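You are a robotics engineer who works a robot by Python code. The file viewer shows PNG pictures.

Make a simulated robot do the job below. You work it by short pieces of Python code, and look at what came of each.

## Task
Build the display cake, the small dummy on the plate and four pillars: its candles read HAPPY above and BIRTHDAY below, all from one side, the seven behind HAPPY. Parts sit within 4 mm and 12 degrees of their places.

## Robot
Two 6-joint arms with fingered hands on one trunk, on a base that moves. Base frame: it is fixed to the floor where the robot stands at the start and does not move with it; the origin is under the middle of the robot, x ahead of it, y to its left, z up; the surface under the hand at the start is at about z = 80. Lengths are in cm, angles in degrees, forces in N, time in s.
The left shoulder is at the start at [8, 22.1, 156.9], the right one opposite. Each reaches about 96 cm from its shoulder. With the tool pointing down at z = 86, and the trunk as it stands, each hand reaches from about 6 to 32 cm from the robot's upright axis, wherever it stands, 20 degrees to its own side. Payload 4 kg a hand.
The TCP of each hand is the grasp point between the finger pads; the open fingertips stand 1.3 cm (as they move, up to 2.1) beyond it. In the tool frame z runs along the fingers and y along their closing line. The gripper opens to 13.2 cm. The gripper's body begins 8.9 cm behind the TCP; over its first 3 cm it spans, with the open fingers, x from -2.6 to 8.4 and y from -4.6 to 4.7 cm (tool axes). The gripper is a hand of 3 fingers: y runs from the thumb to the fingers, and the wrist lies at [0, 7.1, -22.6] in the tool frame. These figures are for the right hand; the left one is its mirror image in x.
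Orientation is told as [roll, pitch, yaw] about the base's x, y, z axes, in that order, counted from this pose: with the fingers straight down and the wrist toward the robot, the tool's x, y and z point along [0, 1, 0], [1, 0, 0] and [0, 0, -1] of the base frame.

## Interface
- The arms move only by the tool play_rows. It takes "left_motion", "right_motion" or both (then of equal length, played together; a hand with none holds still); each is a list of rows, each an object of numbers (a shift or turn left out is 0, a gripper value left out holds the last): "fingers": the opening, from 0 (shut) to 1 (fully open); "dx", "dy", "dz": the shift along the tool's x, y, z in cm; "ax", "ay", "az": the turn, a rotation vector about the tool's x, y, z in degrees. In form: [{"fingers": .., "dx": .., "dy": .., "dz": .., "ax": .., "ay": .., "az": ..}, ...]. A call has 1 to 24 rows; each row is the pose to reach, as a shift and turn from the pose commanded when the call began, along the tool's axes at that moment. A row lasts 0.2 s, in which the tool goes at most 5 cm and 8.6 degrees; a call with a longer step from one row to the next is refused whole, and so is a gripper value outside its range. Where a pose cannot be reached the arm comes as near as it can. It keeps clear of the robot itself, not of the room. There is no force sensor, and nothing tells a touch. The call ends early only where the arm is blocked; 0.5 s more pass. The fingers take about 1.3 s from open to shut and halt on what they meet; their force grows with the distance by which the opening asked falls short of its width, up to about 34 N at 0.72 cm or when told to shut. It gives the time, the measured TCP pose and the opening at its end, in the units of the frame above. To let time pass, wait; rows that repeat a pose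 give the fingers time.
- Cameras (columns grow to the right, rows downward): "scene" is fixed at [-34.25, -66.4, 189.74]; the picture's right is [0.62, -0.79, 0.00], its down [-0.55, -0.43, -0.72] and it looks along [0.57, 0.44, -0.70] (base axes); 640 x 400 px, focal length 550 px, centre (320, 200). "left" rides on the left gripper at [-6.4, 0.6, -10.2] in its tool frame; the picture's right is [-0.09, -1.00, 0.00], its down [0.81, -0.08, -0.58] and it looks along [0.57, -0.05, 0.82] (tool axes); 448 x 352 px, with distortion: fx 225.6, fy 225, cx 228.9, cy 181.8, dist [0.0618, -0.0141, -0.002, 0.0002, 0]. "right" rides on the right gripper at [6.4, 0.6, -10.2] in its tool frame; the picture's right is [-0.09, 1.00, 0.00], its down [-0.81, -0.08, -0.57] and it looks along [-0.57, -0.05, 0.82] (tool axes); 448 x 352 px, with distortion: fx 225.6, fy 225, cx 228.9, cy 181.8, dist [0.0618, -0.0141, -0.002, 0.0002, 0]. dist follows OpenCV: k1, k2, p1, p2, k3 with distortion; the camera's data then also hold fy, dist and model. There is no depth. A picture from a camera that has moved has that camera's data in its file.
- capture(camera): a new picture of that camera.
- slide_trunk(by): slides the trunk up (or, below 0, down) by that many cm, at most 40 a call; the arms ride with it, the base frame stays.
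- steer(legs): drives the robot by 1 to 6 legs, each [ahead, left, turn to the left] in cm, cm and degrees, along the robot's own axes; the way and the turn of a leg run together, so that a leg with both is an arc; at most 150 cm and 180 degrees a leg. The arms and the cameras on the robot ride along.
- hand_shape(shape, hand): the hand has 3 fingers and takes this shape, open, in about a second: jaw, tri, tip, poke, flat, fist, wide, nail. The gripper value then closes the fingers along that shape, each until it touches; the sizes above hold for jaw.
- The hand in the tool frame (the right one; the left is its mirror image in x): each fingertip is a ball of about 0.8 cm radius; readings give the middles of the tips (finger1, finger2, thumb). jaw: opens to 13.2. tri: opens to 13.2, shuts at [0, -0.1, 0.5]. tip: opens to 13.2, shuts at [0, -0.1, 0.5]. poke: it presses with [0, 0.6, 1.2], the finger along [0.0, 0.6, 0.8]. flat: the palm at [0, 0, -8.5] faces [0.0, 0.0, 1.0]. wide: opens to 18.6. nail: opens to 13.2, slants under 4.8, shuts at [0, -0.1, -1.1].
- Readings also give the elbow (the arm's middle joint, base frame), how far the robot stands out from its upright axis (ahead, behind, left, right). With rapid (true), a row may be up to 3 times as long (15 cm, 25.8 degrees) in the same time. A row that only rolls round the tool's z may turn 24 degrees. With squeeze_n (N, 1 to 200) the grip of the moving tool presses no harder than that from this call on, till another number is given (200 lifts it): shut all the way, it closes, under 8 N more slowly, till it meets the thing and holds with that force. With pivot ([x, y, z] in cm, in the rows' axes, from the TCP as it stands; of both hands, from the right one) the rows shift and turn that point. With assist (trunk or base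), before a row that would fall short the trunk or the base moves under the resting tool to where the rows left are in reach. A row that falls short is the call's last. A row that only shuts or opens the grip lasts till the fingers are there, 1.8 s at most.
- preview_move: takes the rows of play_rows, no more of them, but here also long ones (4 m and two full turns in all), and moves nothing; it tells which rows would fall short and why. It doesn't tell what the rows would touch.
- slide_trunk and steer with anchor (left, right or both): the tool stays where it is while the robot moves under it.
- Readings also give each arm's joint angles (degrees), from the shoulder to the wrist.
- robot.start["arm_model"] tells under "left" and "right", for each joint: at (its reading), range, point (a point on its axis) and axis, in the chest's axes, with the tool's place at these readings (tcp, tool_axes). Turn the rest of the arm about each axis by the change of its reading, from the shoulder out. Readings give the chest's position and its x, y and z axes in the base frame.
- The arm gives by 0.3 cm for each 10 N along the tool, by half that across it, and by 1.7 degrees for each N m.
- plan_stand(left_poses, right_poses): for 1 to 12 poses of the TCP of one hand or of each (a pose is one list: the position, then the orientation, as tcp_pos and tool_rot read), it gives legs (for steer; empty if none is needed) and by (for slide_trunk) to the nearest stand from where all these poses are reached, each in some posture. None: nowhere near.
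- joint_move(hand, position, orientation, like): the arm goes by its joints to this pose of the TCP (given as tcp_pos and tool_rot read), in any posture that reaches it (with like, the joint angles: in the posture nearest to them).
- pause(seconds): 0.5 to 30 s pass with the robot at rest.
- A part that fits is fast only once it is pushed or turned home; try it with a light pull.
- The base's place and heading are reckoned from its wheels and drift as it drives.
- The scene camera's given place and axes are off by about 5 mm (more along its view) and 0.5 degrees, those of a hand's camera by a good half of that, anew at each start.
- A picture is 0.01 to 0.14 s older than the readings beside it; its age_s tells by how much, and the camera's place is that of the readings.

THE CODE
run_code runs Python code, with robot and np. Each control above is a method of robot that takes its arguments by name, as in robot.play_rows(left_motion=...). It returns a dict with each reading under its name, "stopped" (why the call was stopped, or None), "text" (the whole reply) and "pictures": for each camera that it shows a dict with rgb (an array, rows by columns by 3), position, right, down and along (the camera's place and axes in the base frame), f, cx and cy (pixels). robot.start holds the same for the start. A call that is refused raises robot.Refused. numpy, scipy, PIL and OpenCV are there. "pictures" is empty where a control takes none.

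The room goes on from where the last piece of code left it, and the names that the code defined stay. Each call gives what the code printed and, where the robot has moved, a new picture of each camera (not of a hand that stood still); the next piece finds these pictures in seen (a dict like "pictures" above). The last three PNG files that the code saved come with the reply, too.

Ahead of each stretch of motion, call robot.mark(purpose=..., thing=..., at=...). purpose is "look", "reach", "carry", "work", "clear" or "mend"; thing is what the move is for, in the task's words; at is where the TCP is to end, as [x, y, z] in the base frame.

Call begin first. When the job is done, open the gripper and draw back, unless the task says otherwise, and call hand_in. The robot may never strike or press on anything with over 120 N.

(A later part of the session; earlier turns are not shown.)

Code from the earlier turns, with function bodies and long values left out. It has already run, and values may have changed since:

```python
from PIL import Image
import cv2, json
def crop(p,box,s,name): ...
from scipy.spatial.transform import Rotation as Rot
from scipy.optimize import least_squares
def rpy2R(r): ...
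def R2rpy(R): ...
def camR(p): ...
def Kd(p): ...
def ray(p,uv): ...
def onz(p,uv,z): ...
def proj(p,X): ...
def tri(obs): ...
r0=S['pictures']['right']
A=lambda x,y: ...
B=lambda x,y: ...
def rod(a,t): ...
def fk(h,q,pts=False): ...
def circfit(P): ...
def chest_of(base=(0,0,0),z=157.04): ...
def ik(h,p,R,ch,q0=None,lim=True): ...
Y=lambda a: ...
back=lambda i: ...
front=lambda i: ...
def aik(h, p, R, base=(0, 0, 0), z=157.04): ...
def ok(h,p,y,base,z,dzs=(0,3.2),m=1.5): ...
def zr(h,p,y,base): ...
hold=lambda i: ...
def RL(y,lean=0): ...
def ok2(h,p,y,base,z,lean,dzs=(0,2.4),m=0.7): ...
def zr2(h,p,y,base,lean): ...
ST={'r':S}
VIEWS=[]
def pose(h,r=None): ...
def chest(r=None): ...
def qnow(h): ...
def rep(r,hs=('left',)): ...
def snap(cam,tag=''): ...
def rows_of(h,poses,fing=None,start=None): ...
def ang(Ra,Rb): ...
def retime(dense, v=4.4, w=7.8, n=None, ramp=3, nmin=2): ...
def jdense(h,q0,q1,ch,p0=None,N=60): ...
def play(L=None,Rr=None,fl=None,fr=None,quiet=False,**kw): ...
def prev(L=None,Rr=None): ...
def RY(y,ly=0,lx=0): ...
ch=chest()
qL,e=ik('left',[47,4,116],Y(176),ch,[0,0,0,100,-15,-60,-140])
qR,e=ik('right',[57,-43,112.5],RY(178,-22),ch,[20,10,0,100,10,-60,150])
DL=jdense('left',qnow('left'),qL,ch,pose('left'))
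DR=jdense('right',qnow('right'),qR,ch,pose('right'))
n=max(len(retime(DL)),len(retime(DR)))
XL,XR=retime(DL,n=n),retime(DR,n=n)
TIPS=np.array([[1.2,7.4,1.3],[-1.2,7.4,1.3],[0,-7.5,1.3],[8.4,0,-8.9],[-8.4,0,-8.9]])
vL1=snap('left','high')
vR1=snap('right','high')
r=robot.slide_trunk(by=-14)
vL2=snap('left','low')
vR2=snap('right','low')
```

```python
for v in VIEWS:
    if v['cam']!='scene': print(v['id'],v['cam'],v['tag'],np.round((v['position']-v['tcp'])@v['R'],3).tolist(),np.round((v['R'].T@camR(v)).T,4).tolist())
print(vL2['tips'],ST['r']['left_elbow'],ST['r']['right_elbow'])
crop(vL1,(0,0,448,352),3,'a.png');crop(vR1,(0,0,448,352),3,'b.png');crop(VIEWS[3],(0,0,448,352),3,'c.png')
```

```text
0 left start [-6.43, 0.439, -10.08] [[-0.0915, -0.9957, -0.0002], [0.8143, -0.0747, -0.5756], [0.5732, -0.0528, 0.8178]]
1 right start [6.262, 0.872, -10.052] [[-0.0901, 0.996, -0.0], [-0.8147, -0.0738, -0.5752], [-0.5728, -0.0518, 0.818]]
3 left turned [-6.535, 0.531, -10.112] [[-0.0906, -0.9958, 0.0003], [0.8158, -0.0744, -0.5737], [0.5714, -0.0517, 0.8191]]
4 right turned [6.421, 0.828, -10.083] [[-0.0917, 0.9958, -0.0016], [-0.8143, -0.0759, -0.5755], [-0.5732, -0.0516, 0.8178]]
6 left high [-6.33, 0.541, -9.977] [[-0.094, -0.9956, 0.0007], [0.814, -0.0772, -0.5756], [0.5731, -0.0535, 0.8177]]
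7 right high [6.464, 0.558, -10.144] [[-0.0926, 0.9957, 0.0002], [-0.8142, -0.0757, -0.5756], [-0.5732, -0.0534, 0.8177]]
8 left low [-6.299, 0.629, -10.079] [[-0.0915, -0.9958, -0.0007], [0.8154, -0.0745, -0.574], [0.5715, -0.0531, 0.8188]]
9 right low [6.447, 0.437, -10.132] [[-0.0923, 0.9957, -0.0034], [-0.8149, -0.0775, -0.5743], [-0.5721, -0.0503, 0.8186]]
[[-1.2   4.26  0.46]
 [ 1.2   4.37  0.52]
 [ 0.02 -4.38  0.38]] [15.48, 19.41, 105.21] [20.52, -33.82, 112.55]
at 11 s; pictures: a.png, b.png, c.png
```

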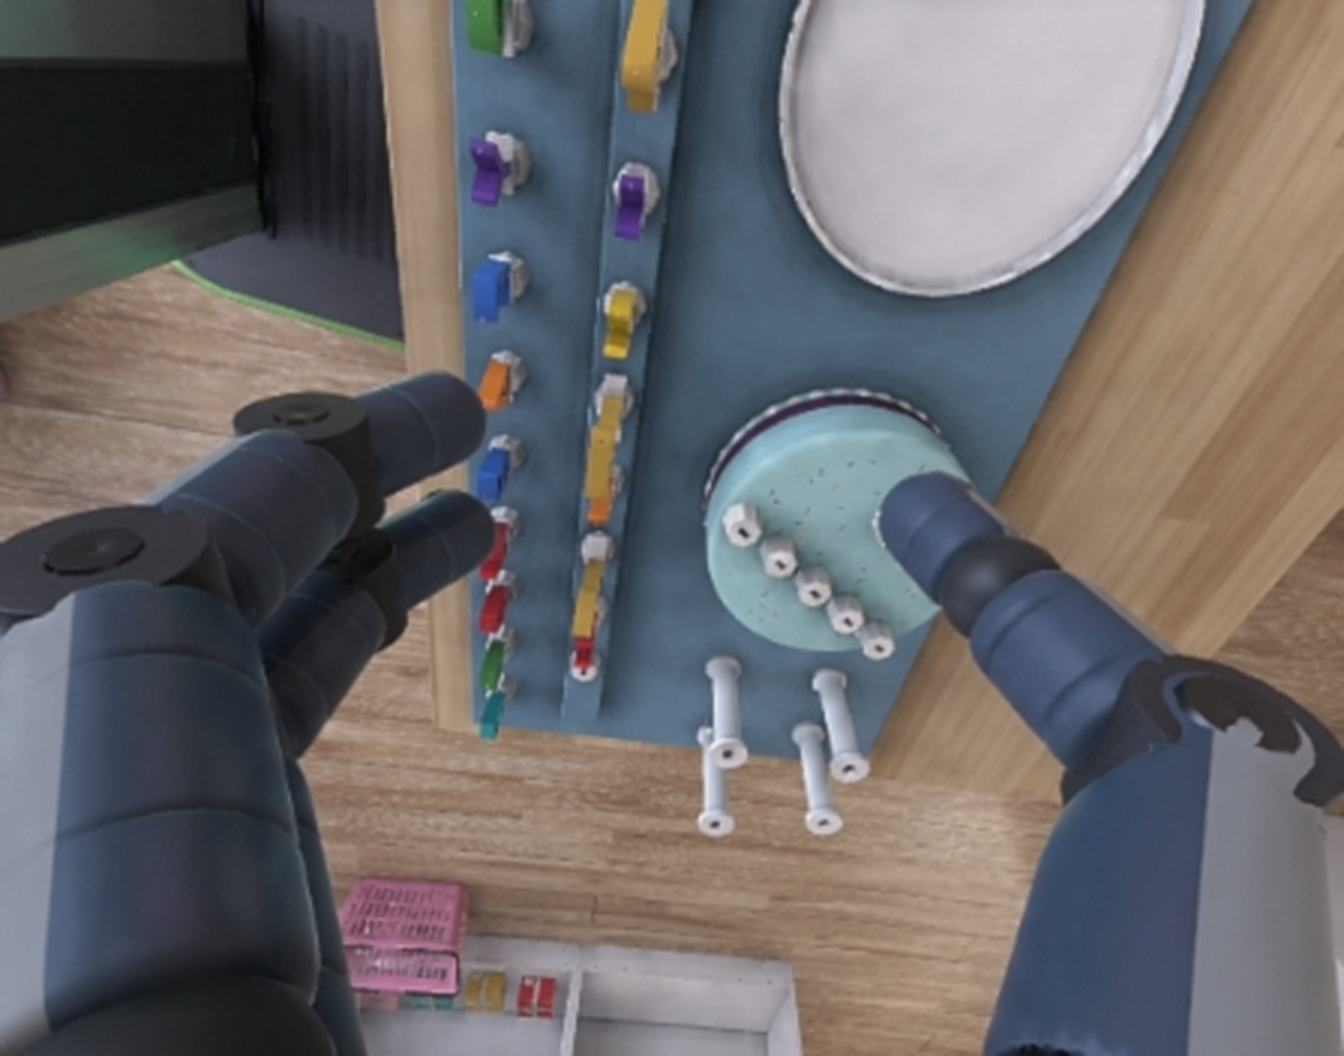

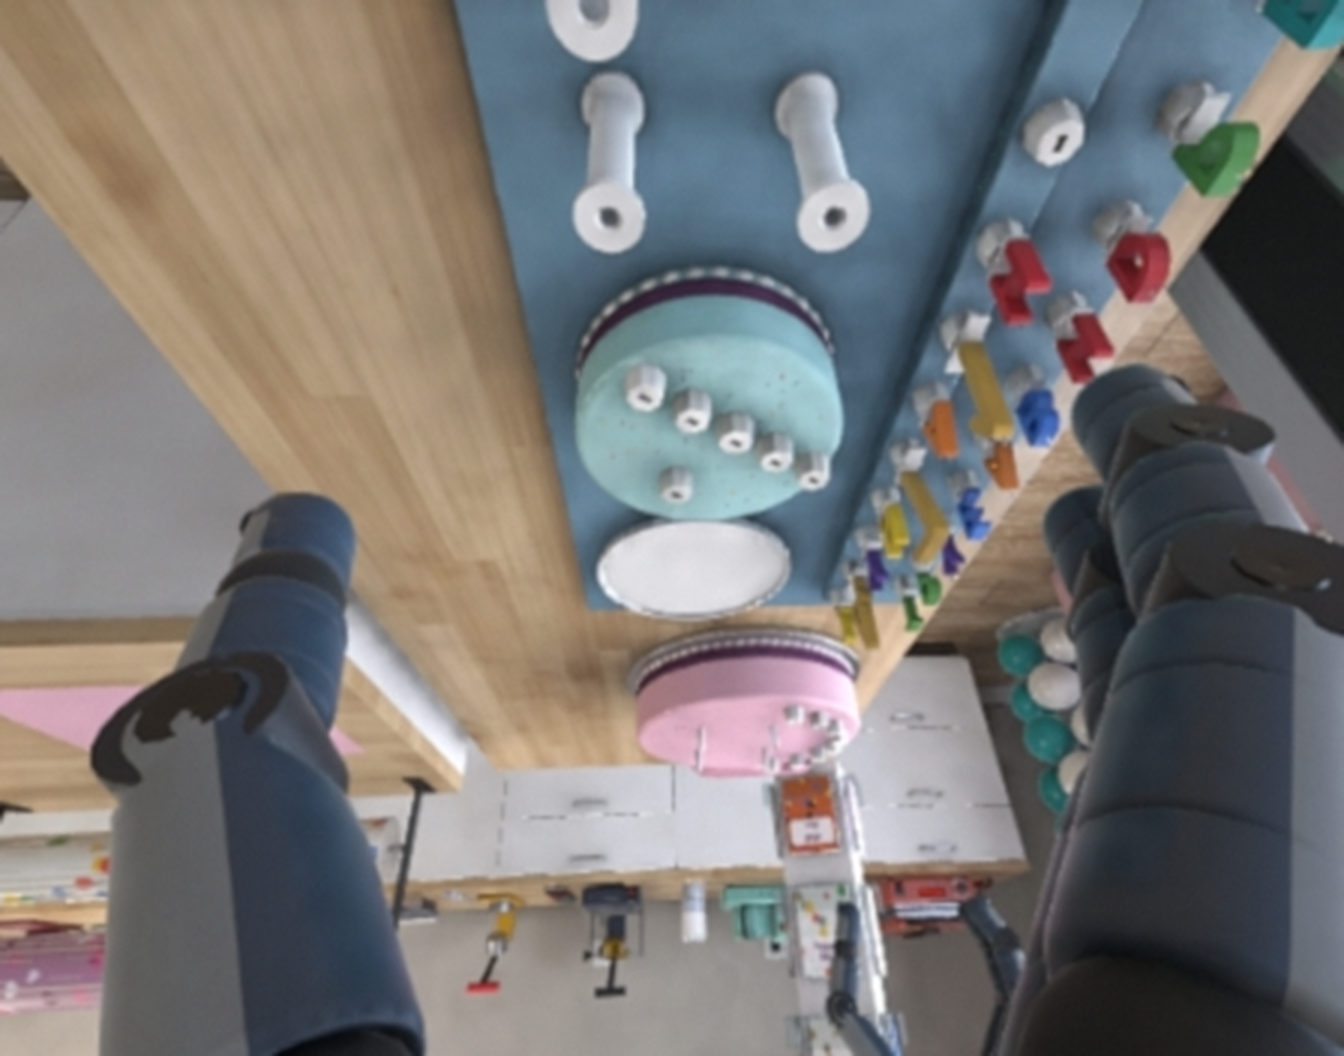

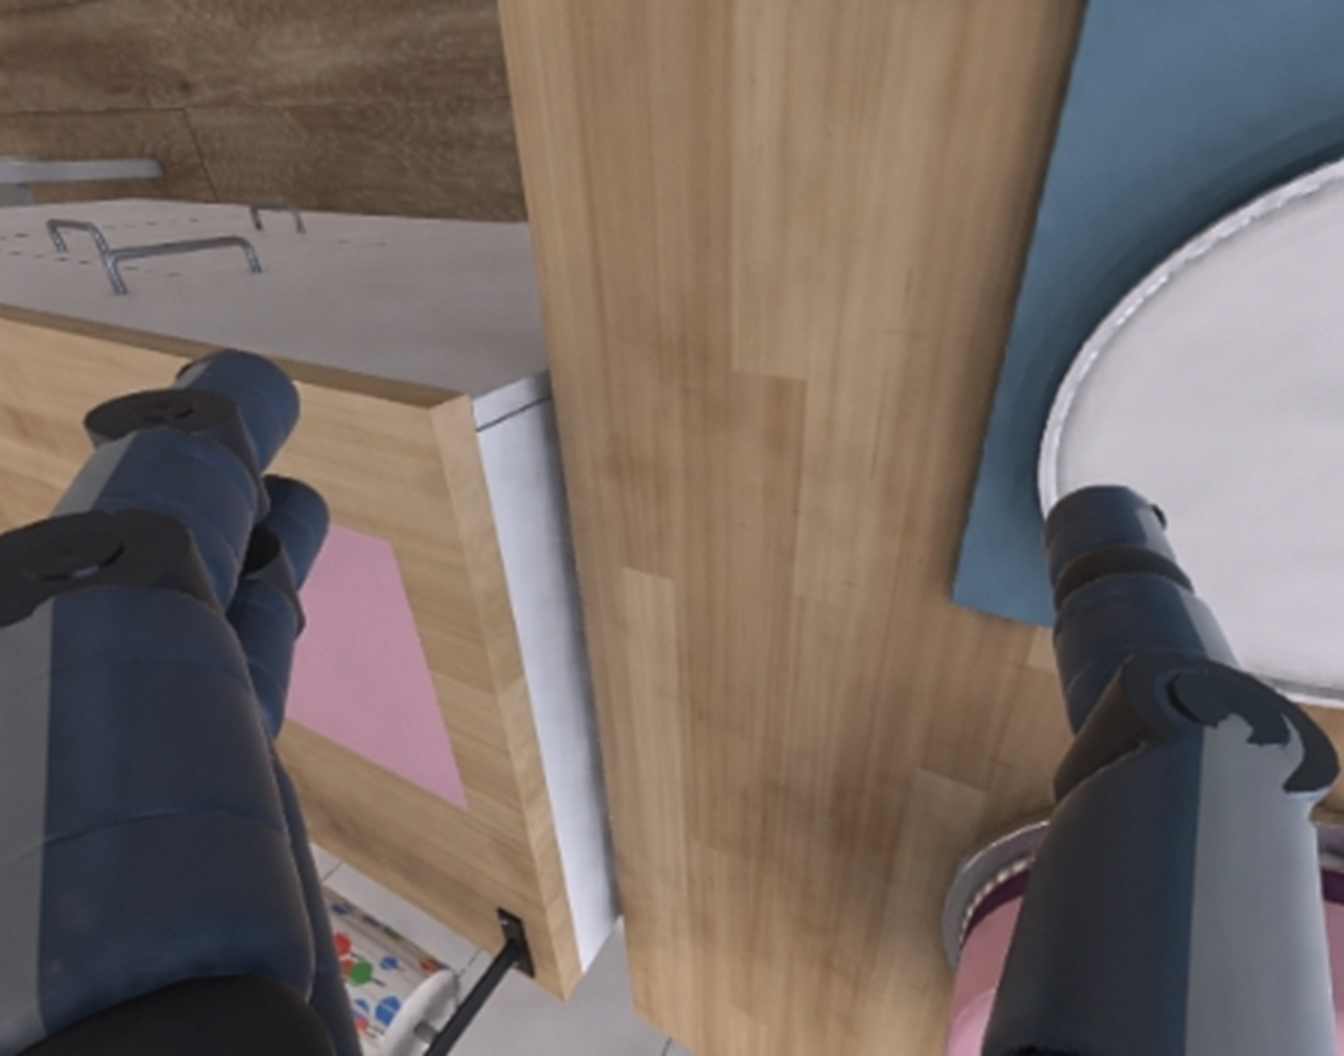

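```python
def T3(x,y,s=3): return np.array([(x+.5)/s-.5,(y+.5)/s-.5])
def gray(v): return v['rgb'].astype(float).mean(2)
def blob(v,uv,r=4):
    g=cv2.resize(gray(v),None,fx=4,fy=4,interpolation=cv2.INTER_CUBIC);c=(np.array(uv)+.5)*4-.5
    yy,xx=np.mgrid[:g.shape[0],:g.shape[1]]
    for it in range(3):
        m=(xx-c[0])**2+(yy-c[1])**2<(r*4)**2
        hi=np.percentile(g[m],85);lo=g[m].min();w=np.clip((hi-g)/(hi-lo)-.3,0,.3)*m
        c=np.array([(w*xx).sum(),(w*yy).sum()])/w.sum()
    return (c+.5)/4-.5
OB=[]
def add(vid,name,xy,r=None,s=3,sig=.4):
    uv=T3(*xy,s) if s else np.array(xy,float)
    if r: uv=blob(VIEWS[vid],uv,r)
    OB.append((vid,name,uv,sig if r else sig*1.6))
for n,xy,r in[('s3',(373,31),11),('s4',(518,148),9),('s5',(638,248),8),('p1',(380,611),7),('p2',(666,621),7),('p3',(660,758),6),('p4',(443,780),6),('e',(124,487),4),('m3',(787,667),0)]: add(1,n,xy,r)
for n,xy,r in[('p1',(486,94),14),('p3',(953,327),10),('p4',(636,460),8),('e',(159,171),7),('m3',(1056,318),0),('m4',(186,503),0)]: add(4,n,xy,r)
for n,xy,r in[('s1',(743,531),3),('s2',(780,564),3),('s3',(815,593),3),('s4',(847,621),2.7),('s5',(879,648),2.6),('p1',(728,753),3),('p2',(849,768),3),('p3',(824,823),2.8),('p4',(715,824),2.8),('m3',(866,762),0)]: add(6,n,xy,r)
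for n,xy,r in[('s1',(761,690),4),('s2',(811,726),3.5),('s3',(856,761),3.2),('s4',(896,792),3),('s5',(935,821),3),('s7',(968,697),3.5),('p1',(737,936),3),('p2',(890,952),3),('p3',(854,1003),2.8),('p4',(718,1005),2.8),('m3',(896,895),0)]: add(8,n,xy,r)
for n,xy,r in[('s5',(645,397),3.2),('s4',(692,419),3),('s3',(736,440),3),('s2',(776,460),2.6),('s1',(813,479),2.6),('s7',(677,492),2.6),('p2',(609,217),6),('p1',(833,216),6),('e',(1061,144),4),('m2',(590,610),0)]: add(7,n,xy,r)
for n,xy,r in[('s5',(647,599),3),('s4',(704,617),2.6),('s3',(756,633),2.4),('p2',(601,458),6),('p1',(897,456),6),('p3',(573,256),10),('p4',(983,174),12),('e',(1175,327),5),('m2',(584,722),0)]: add(9,n,xy,r)
add(0,'m2',(909,176));add(3,'m2',(953,603))
for n,xy in[('w1',(497,134)),('w2',(560,153)),('w3',(806,450))]: add(0,n,xy)
for n,xy in[('w1',(622,567)),('w2',(674,580)),('w3',(918,768))]: add(3,n,xy)
for n,xy,r in[('s1',(748,392),1.6),('s2',(817,385),1.6),('s3',(884,377),1.6),('s4',(953,368),1.6),('s5',(1021,360),1.6),('s7',(854,287),1.6),('p1',(1107,560),3),('p2',(1231,457),3),('p3',(1361,538),3),('p4',(1283,662),3),('e',(918,785),1.6),('m2',(543,53),0),('m3',(1472,650),0),('m4',(970,1135),0)]: add(2,n,A(*xy),r,s=0)
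NOM={'left':(np.array([-6.4,.56,-10.1]),None),'right':(np.array([6.4,.6,-10.1]),None)}
def orth(M):
    U,_,V=np.linalg.svd(M);return U@V
for h,s in(('left',-1),('right',1)):
    NOM[h]=(np.array([6.4*s,.6,-10.15]),orth(np.array([[-.0915,.9958*s,0],[-.8146*s,-.0748,-.5752],[-.5728*s,-.0526,.818]]).T))
def withcam(v,pos,Rc):
    w=dict(v);w['position']=pos;w['right'],w['down'],w['along']=Rc.T;return w
def BA(mode='cam',sp=.05,sr=.08,show=True):
    vids=sorted({o[0] for o in OB});names=sorted({o[1] for o in OB})
    X0=np.array([tri([(VIEWS[o[0]],o[2]) for o in OB if o[1]==n])[0] for n in names])
    def unpack(x):
        cal={'left':x[0:6],'right':x[6:12],'scene':x[12:18]};od=x[18:21];dv=x[21:21+6*len(vids)].reshape(-1,6);X=x[21+6*len(vids):].reshape(-1,3)
        cams={}
        for k,i in enumerate(vids):
            v=VIEWS[i];h=v['cam'];pos,Rc=np.array(v['position']),orth(camR(v))
            if h!='scene' and mode=='tcp': pos,Rc=v['tcp']+v['R']@NOM[h][0],v['R']@NOM[h][1]
            c=cal[h];pos=pos+Rc@c[:3]+(dv[k,:3] if h!='scene' else 0);Rc=Rc@Rot.from_rotvec(np.radians(c[3:]+(dv[k,3:] if h!='scene' else 0))).as_matrix()
            if v['tag']=='start' and h!='scene':
                Ro=rod([0,0,1],od[2]);pos=Ro@pos+[od[0],od[1],0];Rc=Ro@Rc
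            cams[i]=withcam(v,pos,Rc)
        return cal,od,dv,X,cams
    def f(x):
        cal,od,dv,X,cams=unpack(x)
        e=[(proj(cams[o[0]],X[names.index(o[1])])[0]-o[2])/o[3] for o in OB]
        return np.r_[np.ravel(e),np.ravel(dv/np.r_[[sp]*3,[sr]*3]),od/[.3,.3,.4],cal['left']/np.r_[[.25]*3,[.3]*3],cal['right']/np.r_[[.25]*3,[.3]*3],cal['scene']/np.r_[[.7]*3,[.5]*3]]
    r=least_squares(f,np.r_[np.zeros(21+6*len(vids)),X0.ravel()]);cal,od,dv,X,cams=unpack(r.x)
    sd=np.sqrt(np.diag(np.linalg.inv(r.jac.T@r.jac)))
    if show:
        print(mode,'cost',r.cost,cal,'od',od,'sd',sd[:12]);print(dv)
        for n,x in zip(names,X): print(n,x,end='; ')
        print([(o[0],o[1],(r.fun[2*i:2*i+2]*o[3]).round(1).tolist()) for i,o in enumerate(OB) if np.abs(r.fun[2*i:2*i+2]).max()>1.8])
    return cal,dict(zip(names,X)),cams
c1=BA('cam');c2=BA('tcp')
```

```text
cam cost 15.192429535549074 {'left': array([ 0.06, -0.04,  0.18,  0.04, -0.19, -0.17]), 'right': array([-0.15, -0.05, -0.26,  0.35,  0.  , -0.31]), 'scene': array([-0.62,  0.28, -0.06, -0.31, -0.29,  0.01])} od [-0.01  0.18 -0.3 ] sd [0.13 0.16 0.17 0.15 0.17 0.16 0.05 0.14 0.13 0.11 0.1  0.11]
[[ 0.02 -0.01  0.    0.02 -0.02 -0.01]
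 [-0.02  0.01  0.01  0.02 -0.01 -0.02]
 [ 0.    0.    0.    0.   -0.   -0.  ]
 [-0.01  0.01  0.   -0.02  0.02  0.  ]
 [ 0.01 -0.01  0.02 -0.01  0.    0.02]
 [ 0.   -0.    0.01 -0.03 -0.   -0.  ]
 [ 0.02 -0.01 -0.01  0.03 -0.02 -0.01]
 [ 0.01 -0.   -0.02  0.04 -0.01 -0.  ]
 [-0.02  0.01 -0.01 -0.01  0.03 -0.01]]
e [ 38.78 -32.41  83.86]; m2 [75.77 18.49 80.27]; m3 [ 66.49 -49.02  79.99]; m4 [ 26.65 -43.16  80.32]; p1 [ 51.09 -34.56  90.5 ]; p2 [ 61.04 -35.97  90.51]; p3 [ 59.97 -43.41  90.5 ]; p4 [ 50.54 -43.99  90.51]; s1 [ 51.07 -14.01  89.25]; s2 [ 53.71 -16.46  89.3 ]; s3 [ 56.34 -18.92  89.28]; s4 [ 58.98 -21.39  89.29]; s5 [ 61.61 -23.87  89.28]; s7 [ 61.01 -13.98  89.27]; w1 [98.16 19.59 79.6 ]; w2 [93.73 19.86 79.9 ]; w3 [77.79 31.87 79.54]; [(6, 'm3', [-1.2, 0.6])]
tcp cost 14.475059272851983 {'left': array([ 0.03, -0.02,  0.2 ,  0.06, -0.19, -0.05]), 'right': array([-0.07, -0.01, -0.32,  0.32, -0.05, -0.12]), 'scene': array([-0.77,  0.32, -0.18, -0.25, -0.27,  0.14])} od [ 0.   -0.02 -0.18] sd [0.13 0.16 0.17 0.15 0.17 0.16 0.05 0.14 0.13 0.11 0.1  0.11]
[[ 0.01  0.    0.    0.   -0.02 -0.  ]
 [-0.01 -0.   -0.01  0.02 -0.   -0.02]
 [ 0.   -0.    0.    0.   -0.    0.  ]
 [-0.02  0.   -0.   -0.01  0.03 -0.  ]
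 [ 0.02  0.    0.01  0.01  0.01  0.03]
 [ 0.01  0.    0.   -0.02  0.03 -0.02]
 [ 0.02 -0.01  0.    0.   -0.04 -0.01]
 [-0.01 -0.01 -0.02  0.03 -0.05  0.03]
 [-0.02  0.   -0.   -0.    0.03 -0.  ]]
e [ 38.65 -32.32  84.01]; m2 [75.81 18.52 80.51]; m3 [ 66.3  -48.99  80.16]; m4 [ 26.49 -43.04  80.47]; p1 [ 50.94 -34.5   90.64]; p2 [ 60.88 -35.94  90.66]; p3 [ 59.79 -43.39  90.65]; p4 [ 50.36 -43.93  90.65]; s1 [ 50.98 -13.94  89.4 ]; s2 [ 53.62 -16.4   89.45]; s3 [ 56.23 -18.87  89.43]; s4 [ 58.87 -21.35  89.44]; s5 [ 61.48 -23.83  89.43]; s7 [ 60.91 -13.94  89.42]; w1 [98.01 19.59 79.95]; w2 [93.62 19.86 80.26]; w3 [77.8  31.78 79.91]; [(6, 'm3', [-1.2, 0.7])]
at 11 s; pictures: none, as the robot has not moved
```

```python
def toolpose(v):
    h=v['cam'];Rc=orth(camR(v));Rt=Rc@NOM[h][1].T;pt=np.array(v['position'])-Rt@NOM[h][0]
    Rm=v['R']@Rot.from_rotvec(.5*Rot.from_matrix(v['R'].T@Rt).as_rotvec()).as_matrix()
    return (pt+v['tcp'])/2,Rm
CAL={h:(c1[0][h]+c2[0][h])/2 for h in c1[0]}
def ext(h):
    c=CAL[h];return NOM[h][0]+NOM[h][1]@c[:3],NOM[h][1]@Rot.from_rotvec(np.radians(c[3:])).as_matrix()
def cv(v):
    h=v['cam']
    if h=='scene':
        Rc=orth(camR(v));c=CAL[h];return withcam(v,v['position']+Rc@c[:3],Rc@Rot.from_rotvec(np.radians(c[3:])).as_matrix())
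    p,R=toolpose(v);t,Re=ext(h);return withcam(v,p+R@t,R@Re)
def tv(v):
    t,Re=ext(v['cam']);return withcam(v,t,Re)
from PIL import ImageDraw
def rect(v,o,ex,ey,xr,yr,s=40,grid=1,raw=False):
    # picture of plane o+x*ex+y*ey ; x right, y up
    c=v if raw else cv(v);xs=np.arange(xr[0],xr[1],1/s);ys=np.arange(yr[1],yr[0],-1/s);xx,yy=np.meshgrid(xs,ys)
    P=np.array(o)+xx[...,None]*np.array(ex)+yy[...,None]*np.array(ey);uv=proj(c,P.reshape(-1,3)).reshape(*xx.shape,2).astype(np.float32)
    im=Image.fromarray(cv2.remap(v['rgb'],uv[...,0],uv[...,1],cv2.INTER_CUBIC))
    if grid:
        d=ImageDraw.Draw(im,'RGBA')
        for x in np.arange(np.ceil(xr[0]/grid)*grid,xr[1],grid):
            X=(x-xr[0])*s;d.line([(X,0),(X,im.height)],fill=(255,255,0,150 if abs(x)<1e-6 else 60));d.text((X+2,2),'%g'%x,fill=(255,0,0))
        for y in np.arange(np.ceil(yr[0]/grid)*grid,yr[1],grid):
            Yy=(yr[1]-y)*s;d.line([(0,Yy),(im.width,Yy)],fill=(255,255,0,150 if abs(y)<1e-6 else 60));d.text((2,Yy+2),'%g'%y,fill=(255,0,0))
    return im
def stack(ims,name,hor=False):
    W=sum(i.width for i in ims) if hor else max(i.width for i in ims);H=max(i.height for i in ims) if hor else sum(i.height for i in ims)
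    o=Image.new('RGB',(W,H));k=0
    for i in ims: o.paste(i,(k,0) if hor else (0,k));k+=i.width if hor else i.height
    o.save(name);return o
PT={n:(c1[1][n]+c2[1][n])/2 for n in c1[1]}
YR=-8.25;ua=np.array([np.cos(np.radians(YR)),np.sin(np.radians(YR)),0]);ul=np.array([-ua[1],ua[0],0]);uz=np.array([0,0,1.])
E=PT['e'];sc=VIEWS[2]
stack([rect(sc,E-ua*.6,-ul,uz,(-54,-22),(-2.5,8.5),48),rect(sc,E-ua*.6,-ul,uz,(-24,8),(-2.5,8.5),48)],'a.png')
stack([rect(sc,E-ua*8.1-2*uz,-ul,uz,(-54,-22),(-2.5,6),48),rect(sc,E-ua*8.1-2*uz,-ul,uz,(-24,9),(-2.5,6),48)],'b.png')
stack([rect(vL2,E,-ul,ua,(-46,-22),(-11,3),60),rect(vR1,E,-ul,ua,(-20,4),(-11,3),60)],'c.png')
def onx(v,uv,x):
    o,d=ray(tv(v),uv);return o+d*(x-o[0])/d[0]
print([onx(vL2,T3(*u),x) for u,x in[((300,415),-2.1),((92,553),-2.3),((430,425),-1.2),((445,540),1.2),((935,520),0),((1000,580),-.8),((1225,710),-1.3)]])
print(proj(tv(vL2),vL2['tips'])*3+1)
```

```text
[array([-2.1 ,  5.26, -1.65]), array([-2.3 ,  5.4 , -5.04]), array([-1.2,  4.3,  0.2]), array([1.2 , 4.39, 0.37]), array([ 0.  , -4.52,  0.49]), array([-0.8 , -4.35, -2.33]), array([-1.3 , -5.47, -5.02])]
[[437.68 418.53]
 [448.69 535.56]
 [928.87 523.7 ]]
at 11 s; pictures: a.png, b.png, c.png
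```

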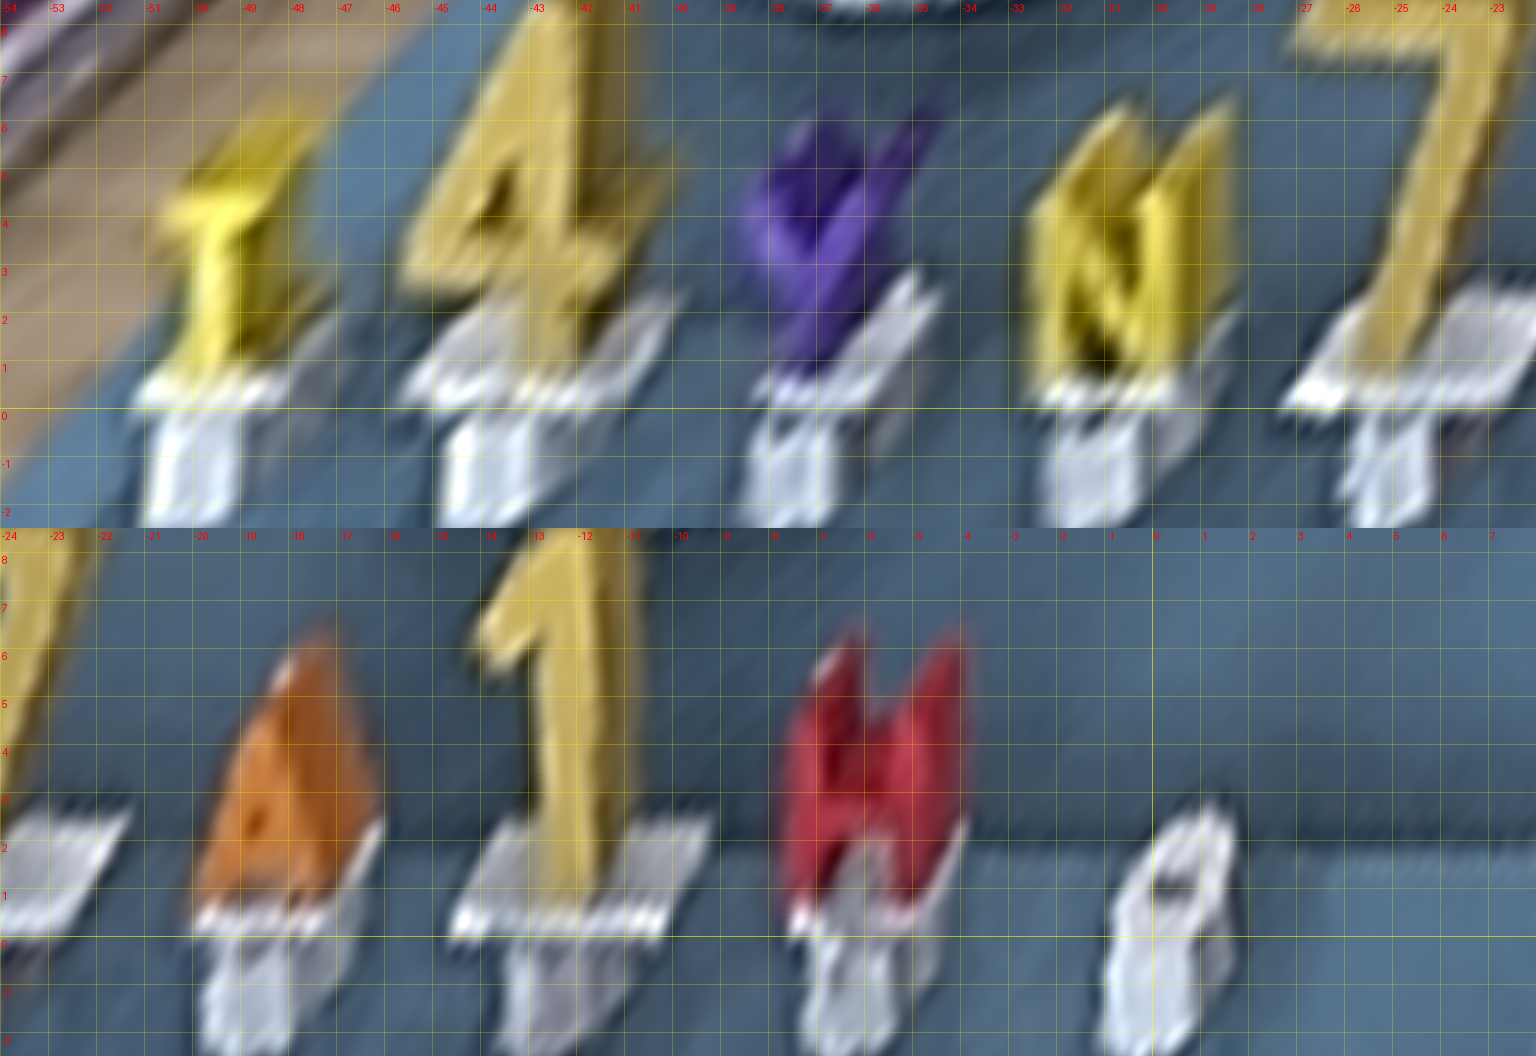

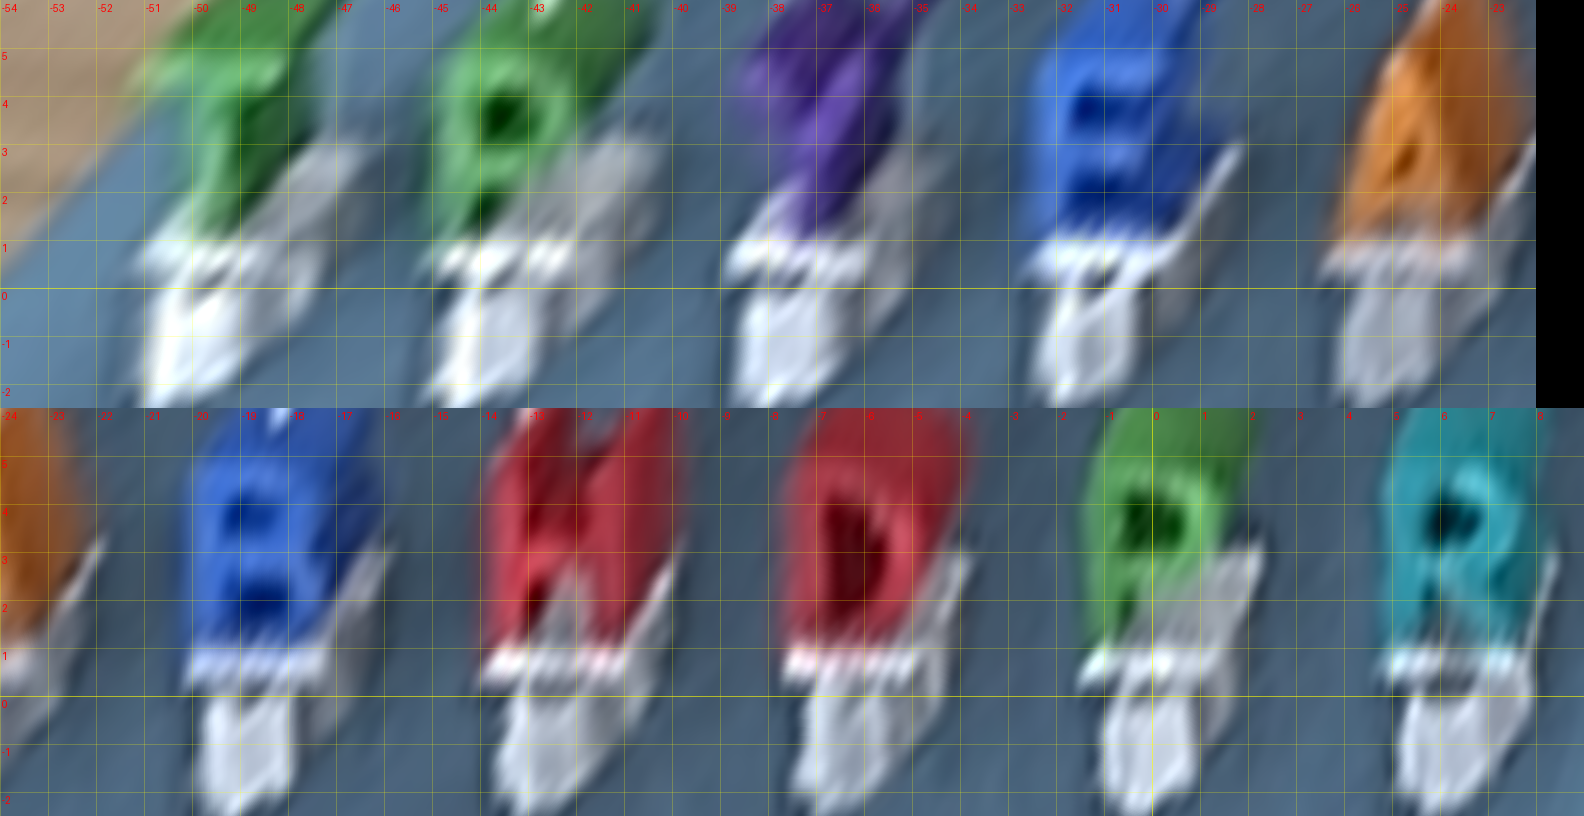

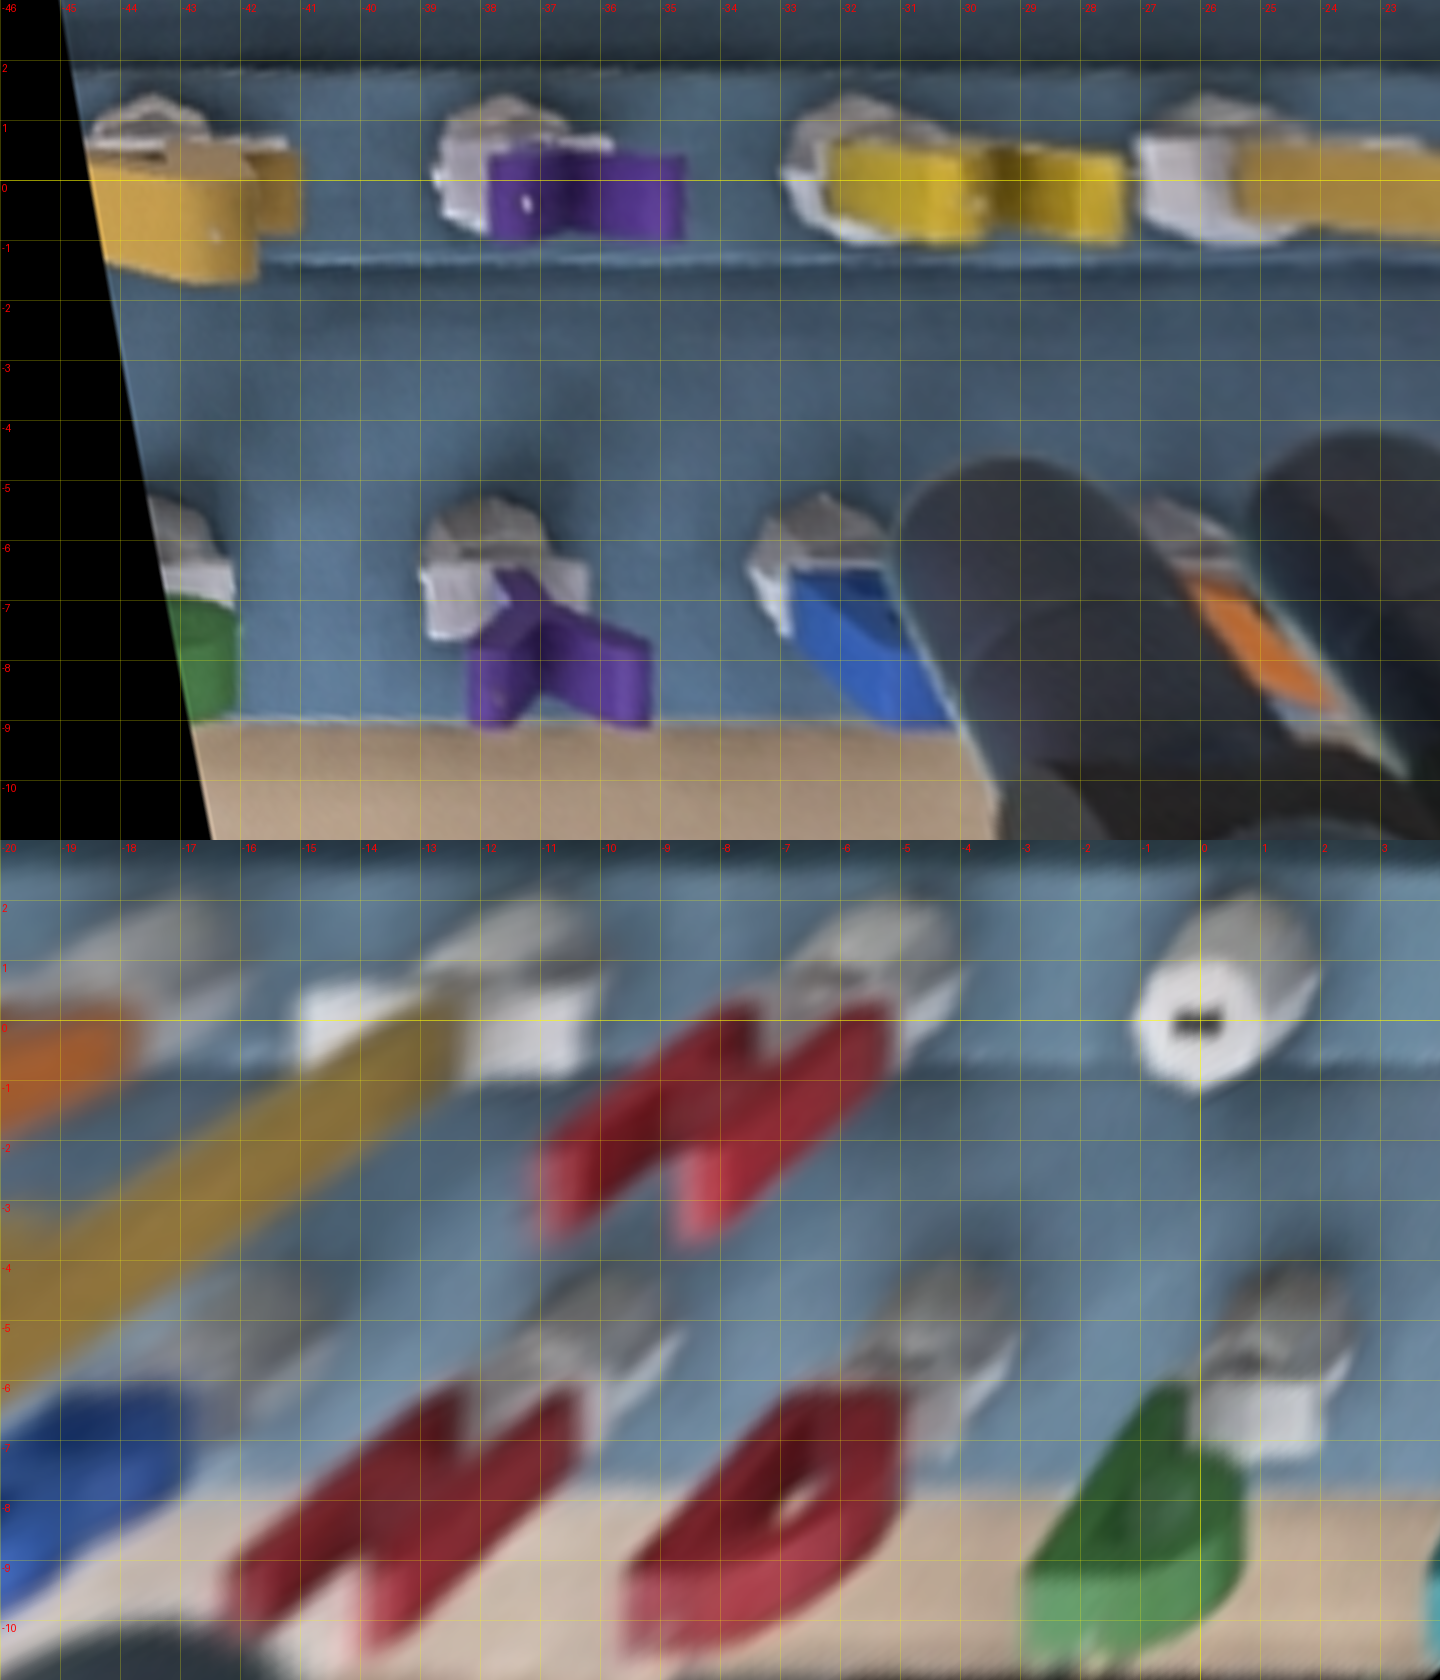

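```python
from scipy.interpolate import BSpline
back=lambda i:E+ul*6.2*(8-i)
front=lambda i:back(i)-ua*7.5-uz*1.6
YAW={'left':176.,'right':178.}
def yaw_of(R,near):
    y=np.degrees(np.arctan2(R[1,1],R[0,1]));return near+(y-near+180)%360-180
def spline(h,keys,start=None,N=80,deg=3):
    # keys: (pos,yaw[,ly,lx]) control points; the last is reached exactly
    p0,Rs=start or pose(h);y0=yaw_of(Rs,YAW[h]);M=Y(y0).T@Rs
    e=Rot.from_matrix(M).as_euler('YXZ',degrees=True)
    C=[np.r_[p0,y0,e[0],e[1],e[2]]]+[np.r_[k[0],k[1],(k[2] if len(k)>2 else 0),(k[3] if len(k)>3 else 0),0] for k in keys]
    C=np.array(C);k=min(deg,len(C)-1);t=np.r_[[0]*k,np.linspace(0,1,len(C)-k+1),[1]*k]
    X=BSpline(t,C,k)(np.linspace(0,1,N))
    return [(x[:3],RY(x[3],x[4],x[5])@rod([0,0,1],x[6])) for x in X]
def go(h,keys,f=None,v=4.4,w=7.8,ramp=3,check=True,nmin=2,f_at=(0,.7),**kw):
    X=retime(spline(h,keys),v=v,w=w,ramp=ramp,nmin=nmin);a={'L' if h=='left' else 'Rr':X}
    if check:
        t=prev(**a)['text']
        if not t.startswith('every row'): print('PREVIEW',t);return None
    if f is not None:
        g0=ST['r'][h+'_finger_gap'];u=np.clip((np.arange(1,len(X)+1)/len(X)-f_at[0])/(f_at[1]-f_at[0]),0,1)
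        a['fl' if h=='left' else 'fr']=[None if x<=0 or (x<1 and abs(f-g0)*x<.35) else g0+(f-g0)*x for x in u]
    r=play(**a,**kw);YAW[h]=keys[-1][1];return r
def wire(v,segs,box=None,s=4,raw=False):
    c=v if raw else cv(v);im=Image.fromarray(v['rgb']);box=box or (0,0,im.width,im.height);im=im.crop(box);im=im.resize((im.width*s,im.height*s),Image.BICUBIC);d=ImageDraw.Draw(im)
    for P,col in segs:
        uv=(proj(c,P)+.5-np.array(box[:2]))*s-.5;d.line([tuple(u) for u in uv],fill=col,width=1)
    return im
def frame(y): 
    a=np.array([np.cos(np.radians(y)),np.sin(np.radians(y)),0]);return np.array([a[1],-a[0],0]),a   # viewer's right, away
def holderw(p,y,col=(255,0,0)):
    r_,a=frame(y);t=np.radians(np.arange(0,361,45));O=p+1.1*(np.cos(t)[:,None]*r_+np.sin(t)[:,None]*a)
    Q=np.array([[1,1],[1,-1],[-1,-1],[-1,1],[1,1]])
    return [(O,col),(p+Q[:,:1]*.43*r_+Q[:,1:]*.2*a,col)]
def boxw(p,y,hx,hy,z,col=(0,255,0),R=None):
    r_,a=frame(y);Q=np.array([[1,1],[1,-1],[-1,-1],[-1,1],[1,1]]);return [(p+Q[:,:1]*hx*r_+Q[:,1:]*hy*a+z*uz,col)]
FY=YR+180
P=back(2);robot.mark(purpose='reach',thing='candle Y',at=list(P+4.05*uz))
r=go('left',[(P+10*uz,FY),(P+7*uz,FY)],f=3.4,v=3.5)
v=snap('left','hovY');print(toolpose(v)[0]-P,v['tips'])
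wire(v,holderw(P,YR)+boxw(P,YR,1.35,.65,.4)+boxw(P,YR,1.3,.6,4.4,(0,255,255))+holderw(front(2),YR)+boxw(front(2),YR,1.35,.65,.4),(0,0,448,352),3).save('a.png')
r_,a_=frame(YR)
stack([rect(v,P+z*uz,r_,a_,(-3,3),(-2.5,2.5),120,.5) for z in(.4,4.3)],'b.png',True)
```

```text
t13.1 stop=None trunk 143.0 | l [44.04, 4.42, 90.71] [-0.2, -0.1, 171.6] gap 3.34 q [-16, -16, 0, 125, -16, -72, -156]
[-0.03 -0.07  6.72] [[-1.23  2.53  0.51]
 [ 1.14  2.49  0.47]
 [-0.11 -2.58  0.49]]
at 13 s; pictures: scene, left, a.png, b.png
```

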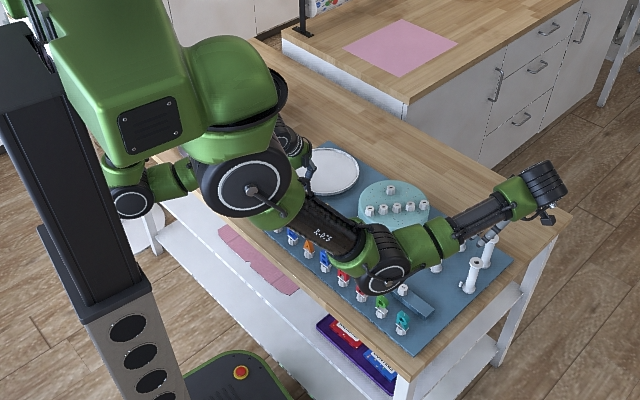

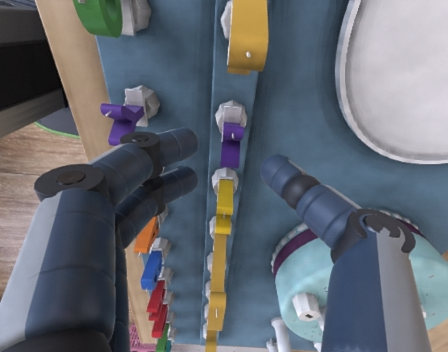

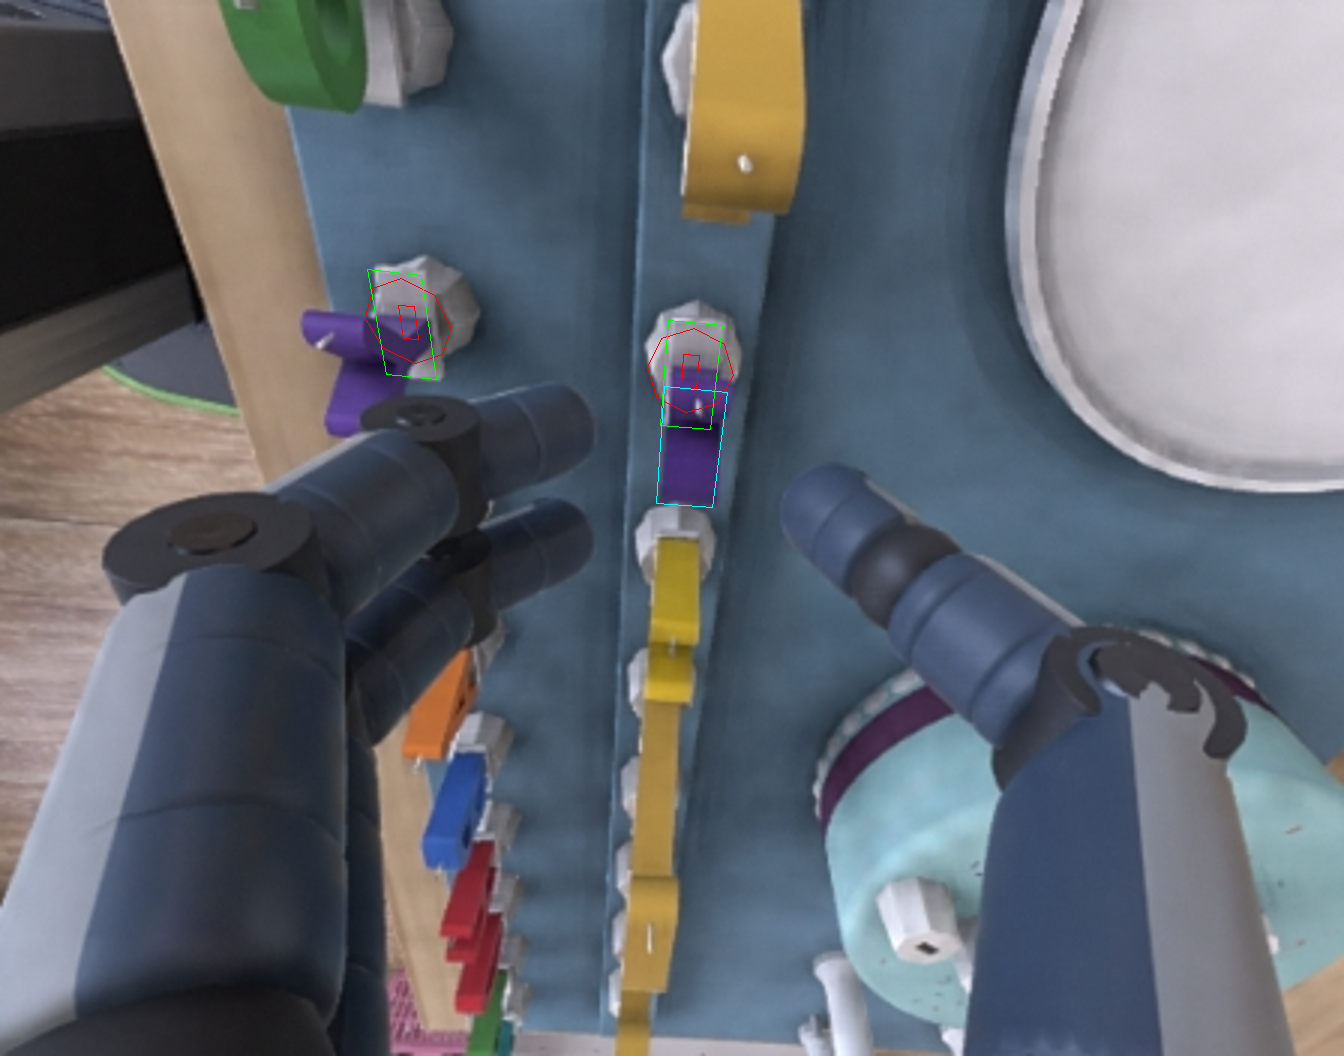

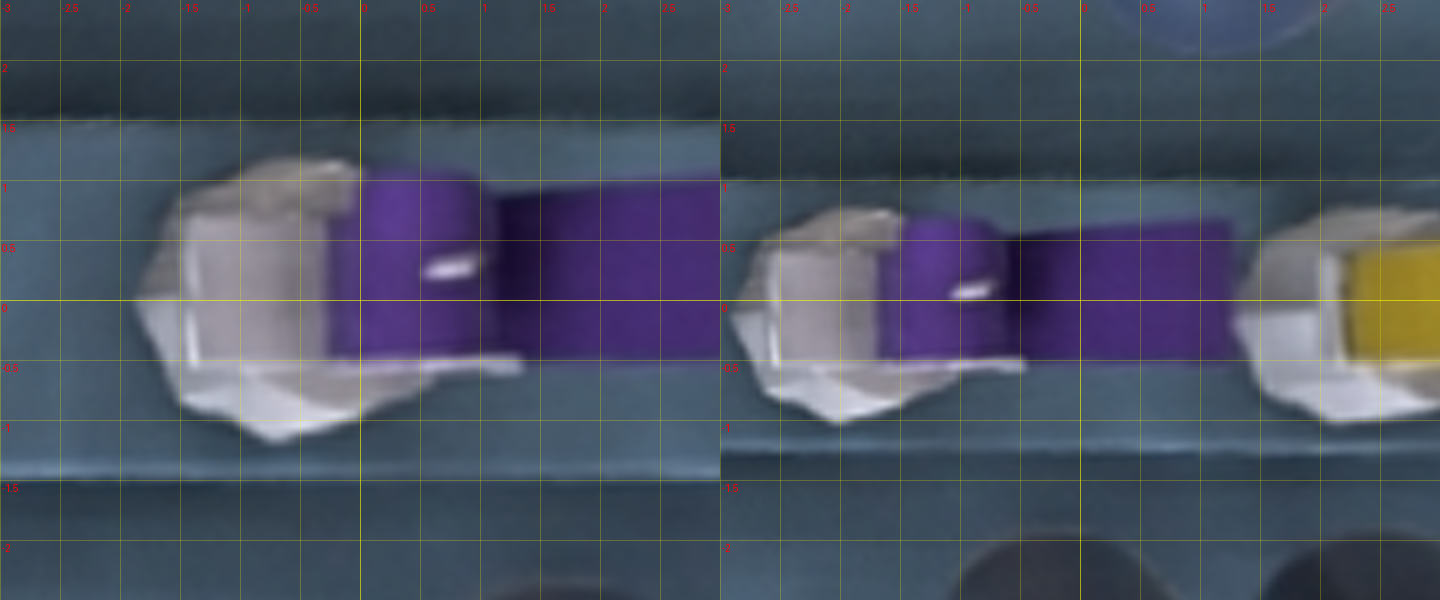

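```python
_pose0=pose
def pose(h,r=None):
    if r is None and ST.get('avg',{}).get(h,(None,))[0]==ST['r']['t']: return ST['avg'][h][1]
    return _pose0(h,r)
_snap0=snap
def snap(cam,tag=''):
    ST.setdefault('avg',{}).pop(cam,None)
    v=_snap0(cam,tag)
    if cam!='scene': ST['avg'][cam]=(ST['r']['t'],toolpose(v))
    return v
v=snap('left','hovY');VIEWS.pop();print(ST['r']['t'],pose('left')[0]-P)
def down_close(h,p,yaw,sq=10,v=1.6,lx=0):
    X=retime(spline(h,[(p,yaw,0,lx)]),v=v,ramp=2)
    X=X+[X[-1],X[-1]];f=[None]*(len(X)-1)+[0]
    return play(**{'L' if h=='left' else 'Rr':X,'fl' if h=='left' else 'fr':f},squeeze_n=sq)
Pc=P+a_*.07
r=down_close('left',Pc+4.08*uz,FY)
v=vg=snap('left','gripY');print(toolpose(v)[0]-P,v['tips'])
wire(v,holderw(P,YR)+boxw(P,YR,1.35,.65,.4)+boxw(P,YR,1.3,.6,4.4,(0,255,255)),(130,80,330,240),7).save('a.png')
stack([rect(v,P+z*uz,r_,a_,(-3,3),(-2.5,2.5),120,.5) for z in(.4,4.3)],'b.png',True)
```

```text
13.1 [-0.03 -0.07  6.72]
t15.9 stop=None trunk 143.0 | l [44.19, 4.47, 88.11] [0.0, 0.3, 171.6] gap 0.82 q [-16, -17, 0, 121, -16, -67, -155]
[ 0.07 -0.01  4.08] [[-1.17  1.26  0.49]
 [ 1.19  1.33  0.53]
 [-0.07 -1.05  0.33]]
at 16 s; pictures: scene, left, a.png, b.png
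```

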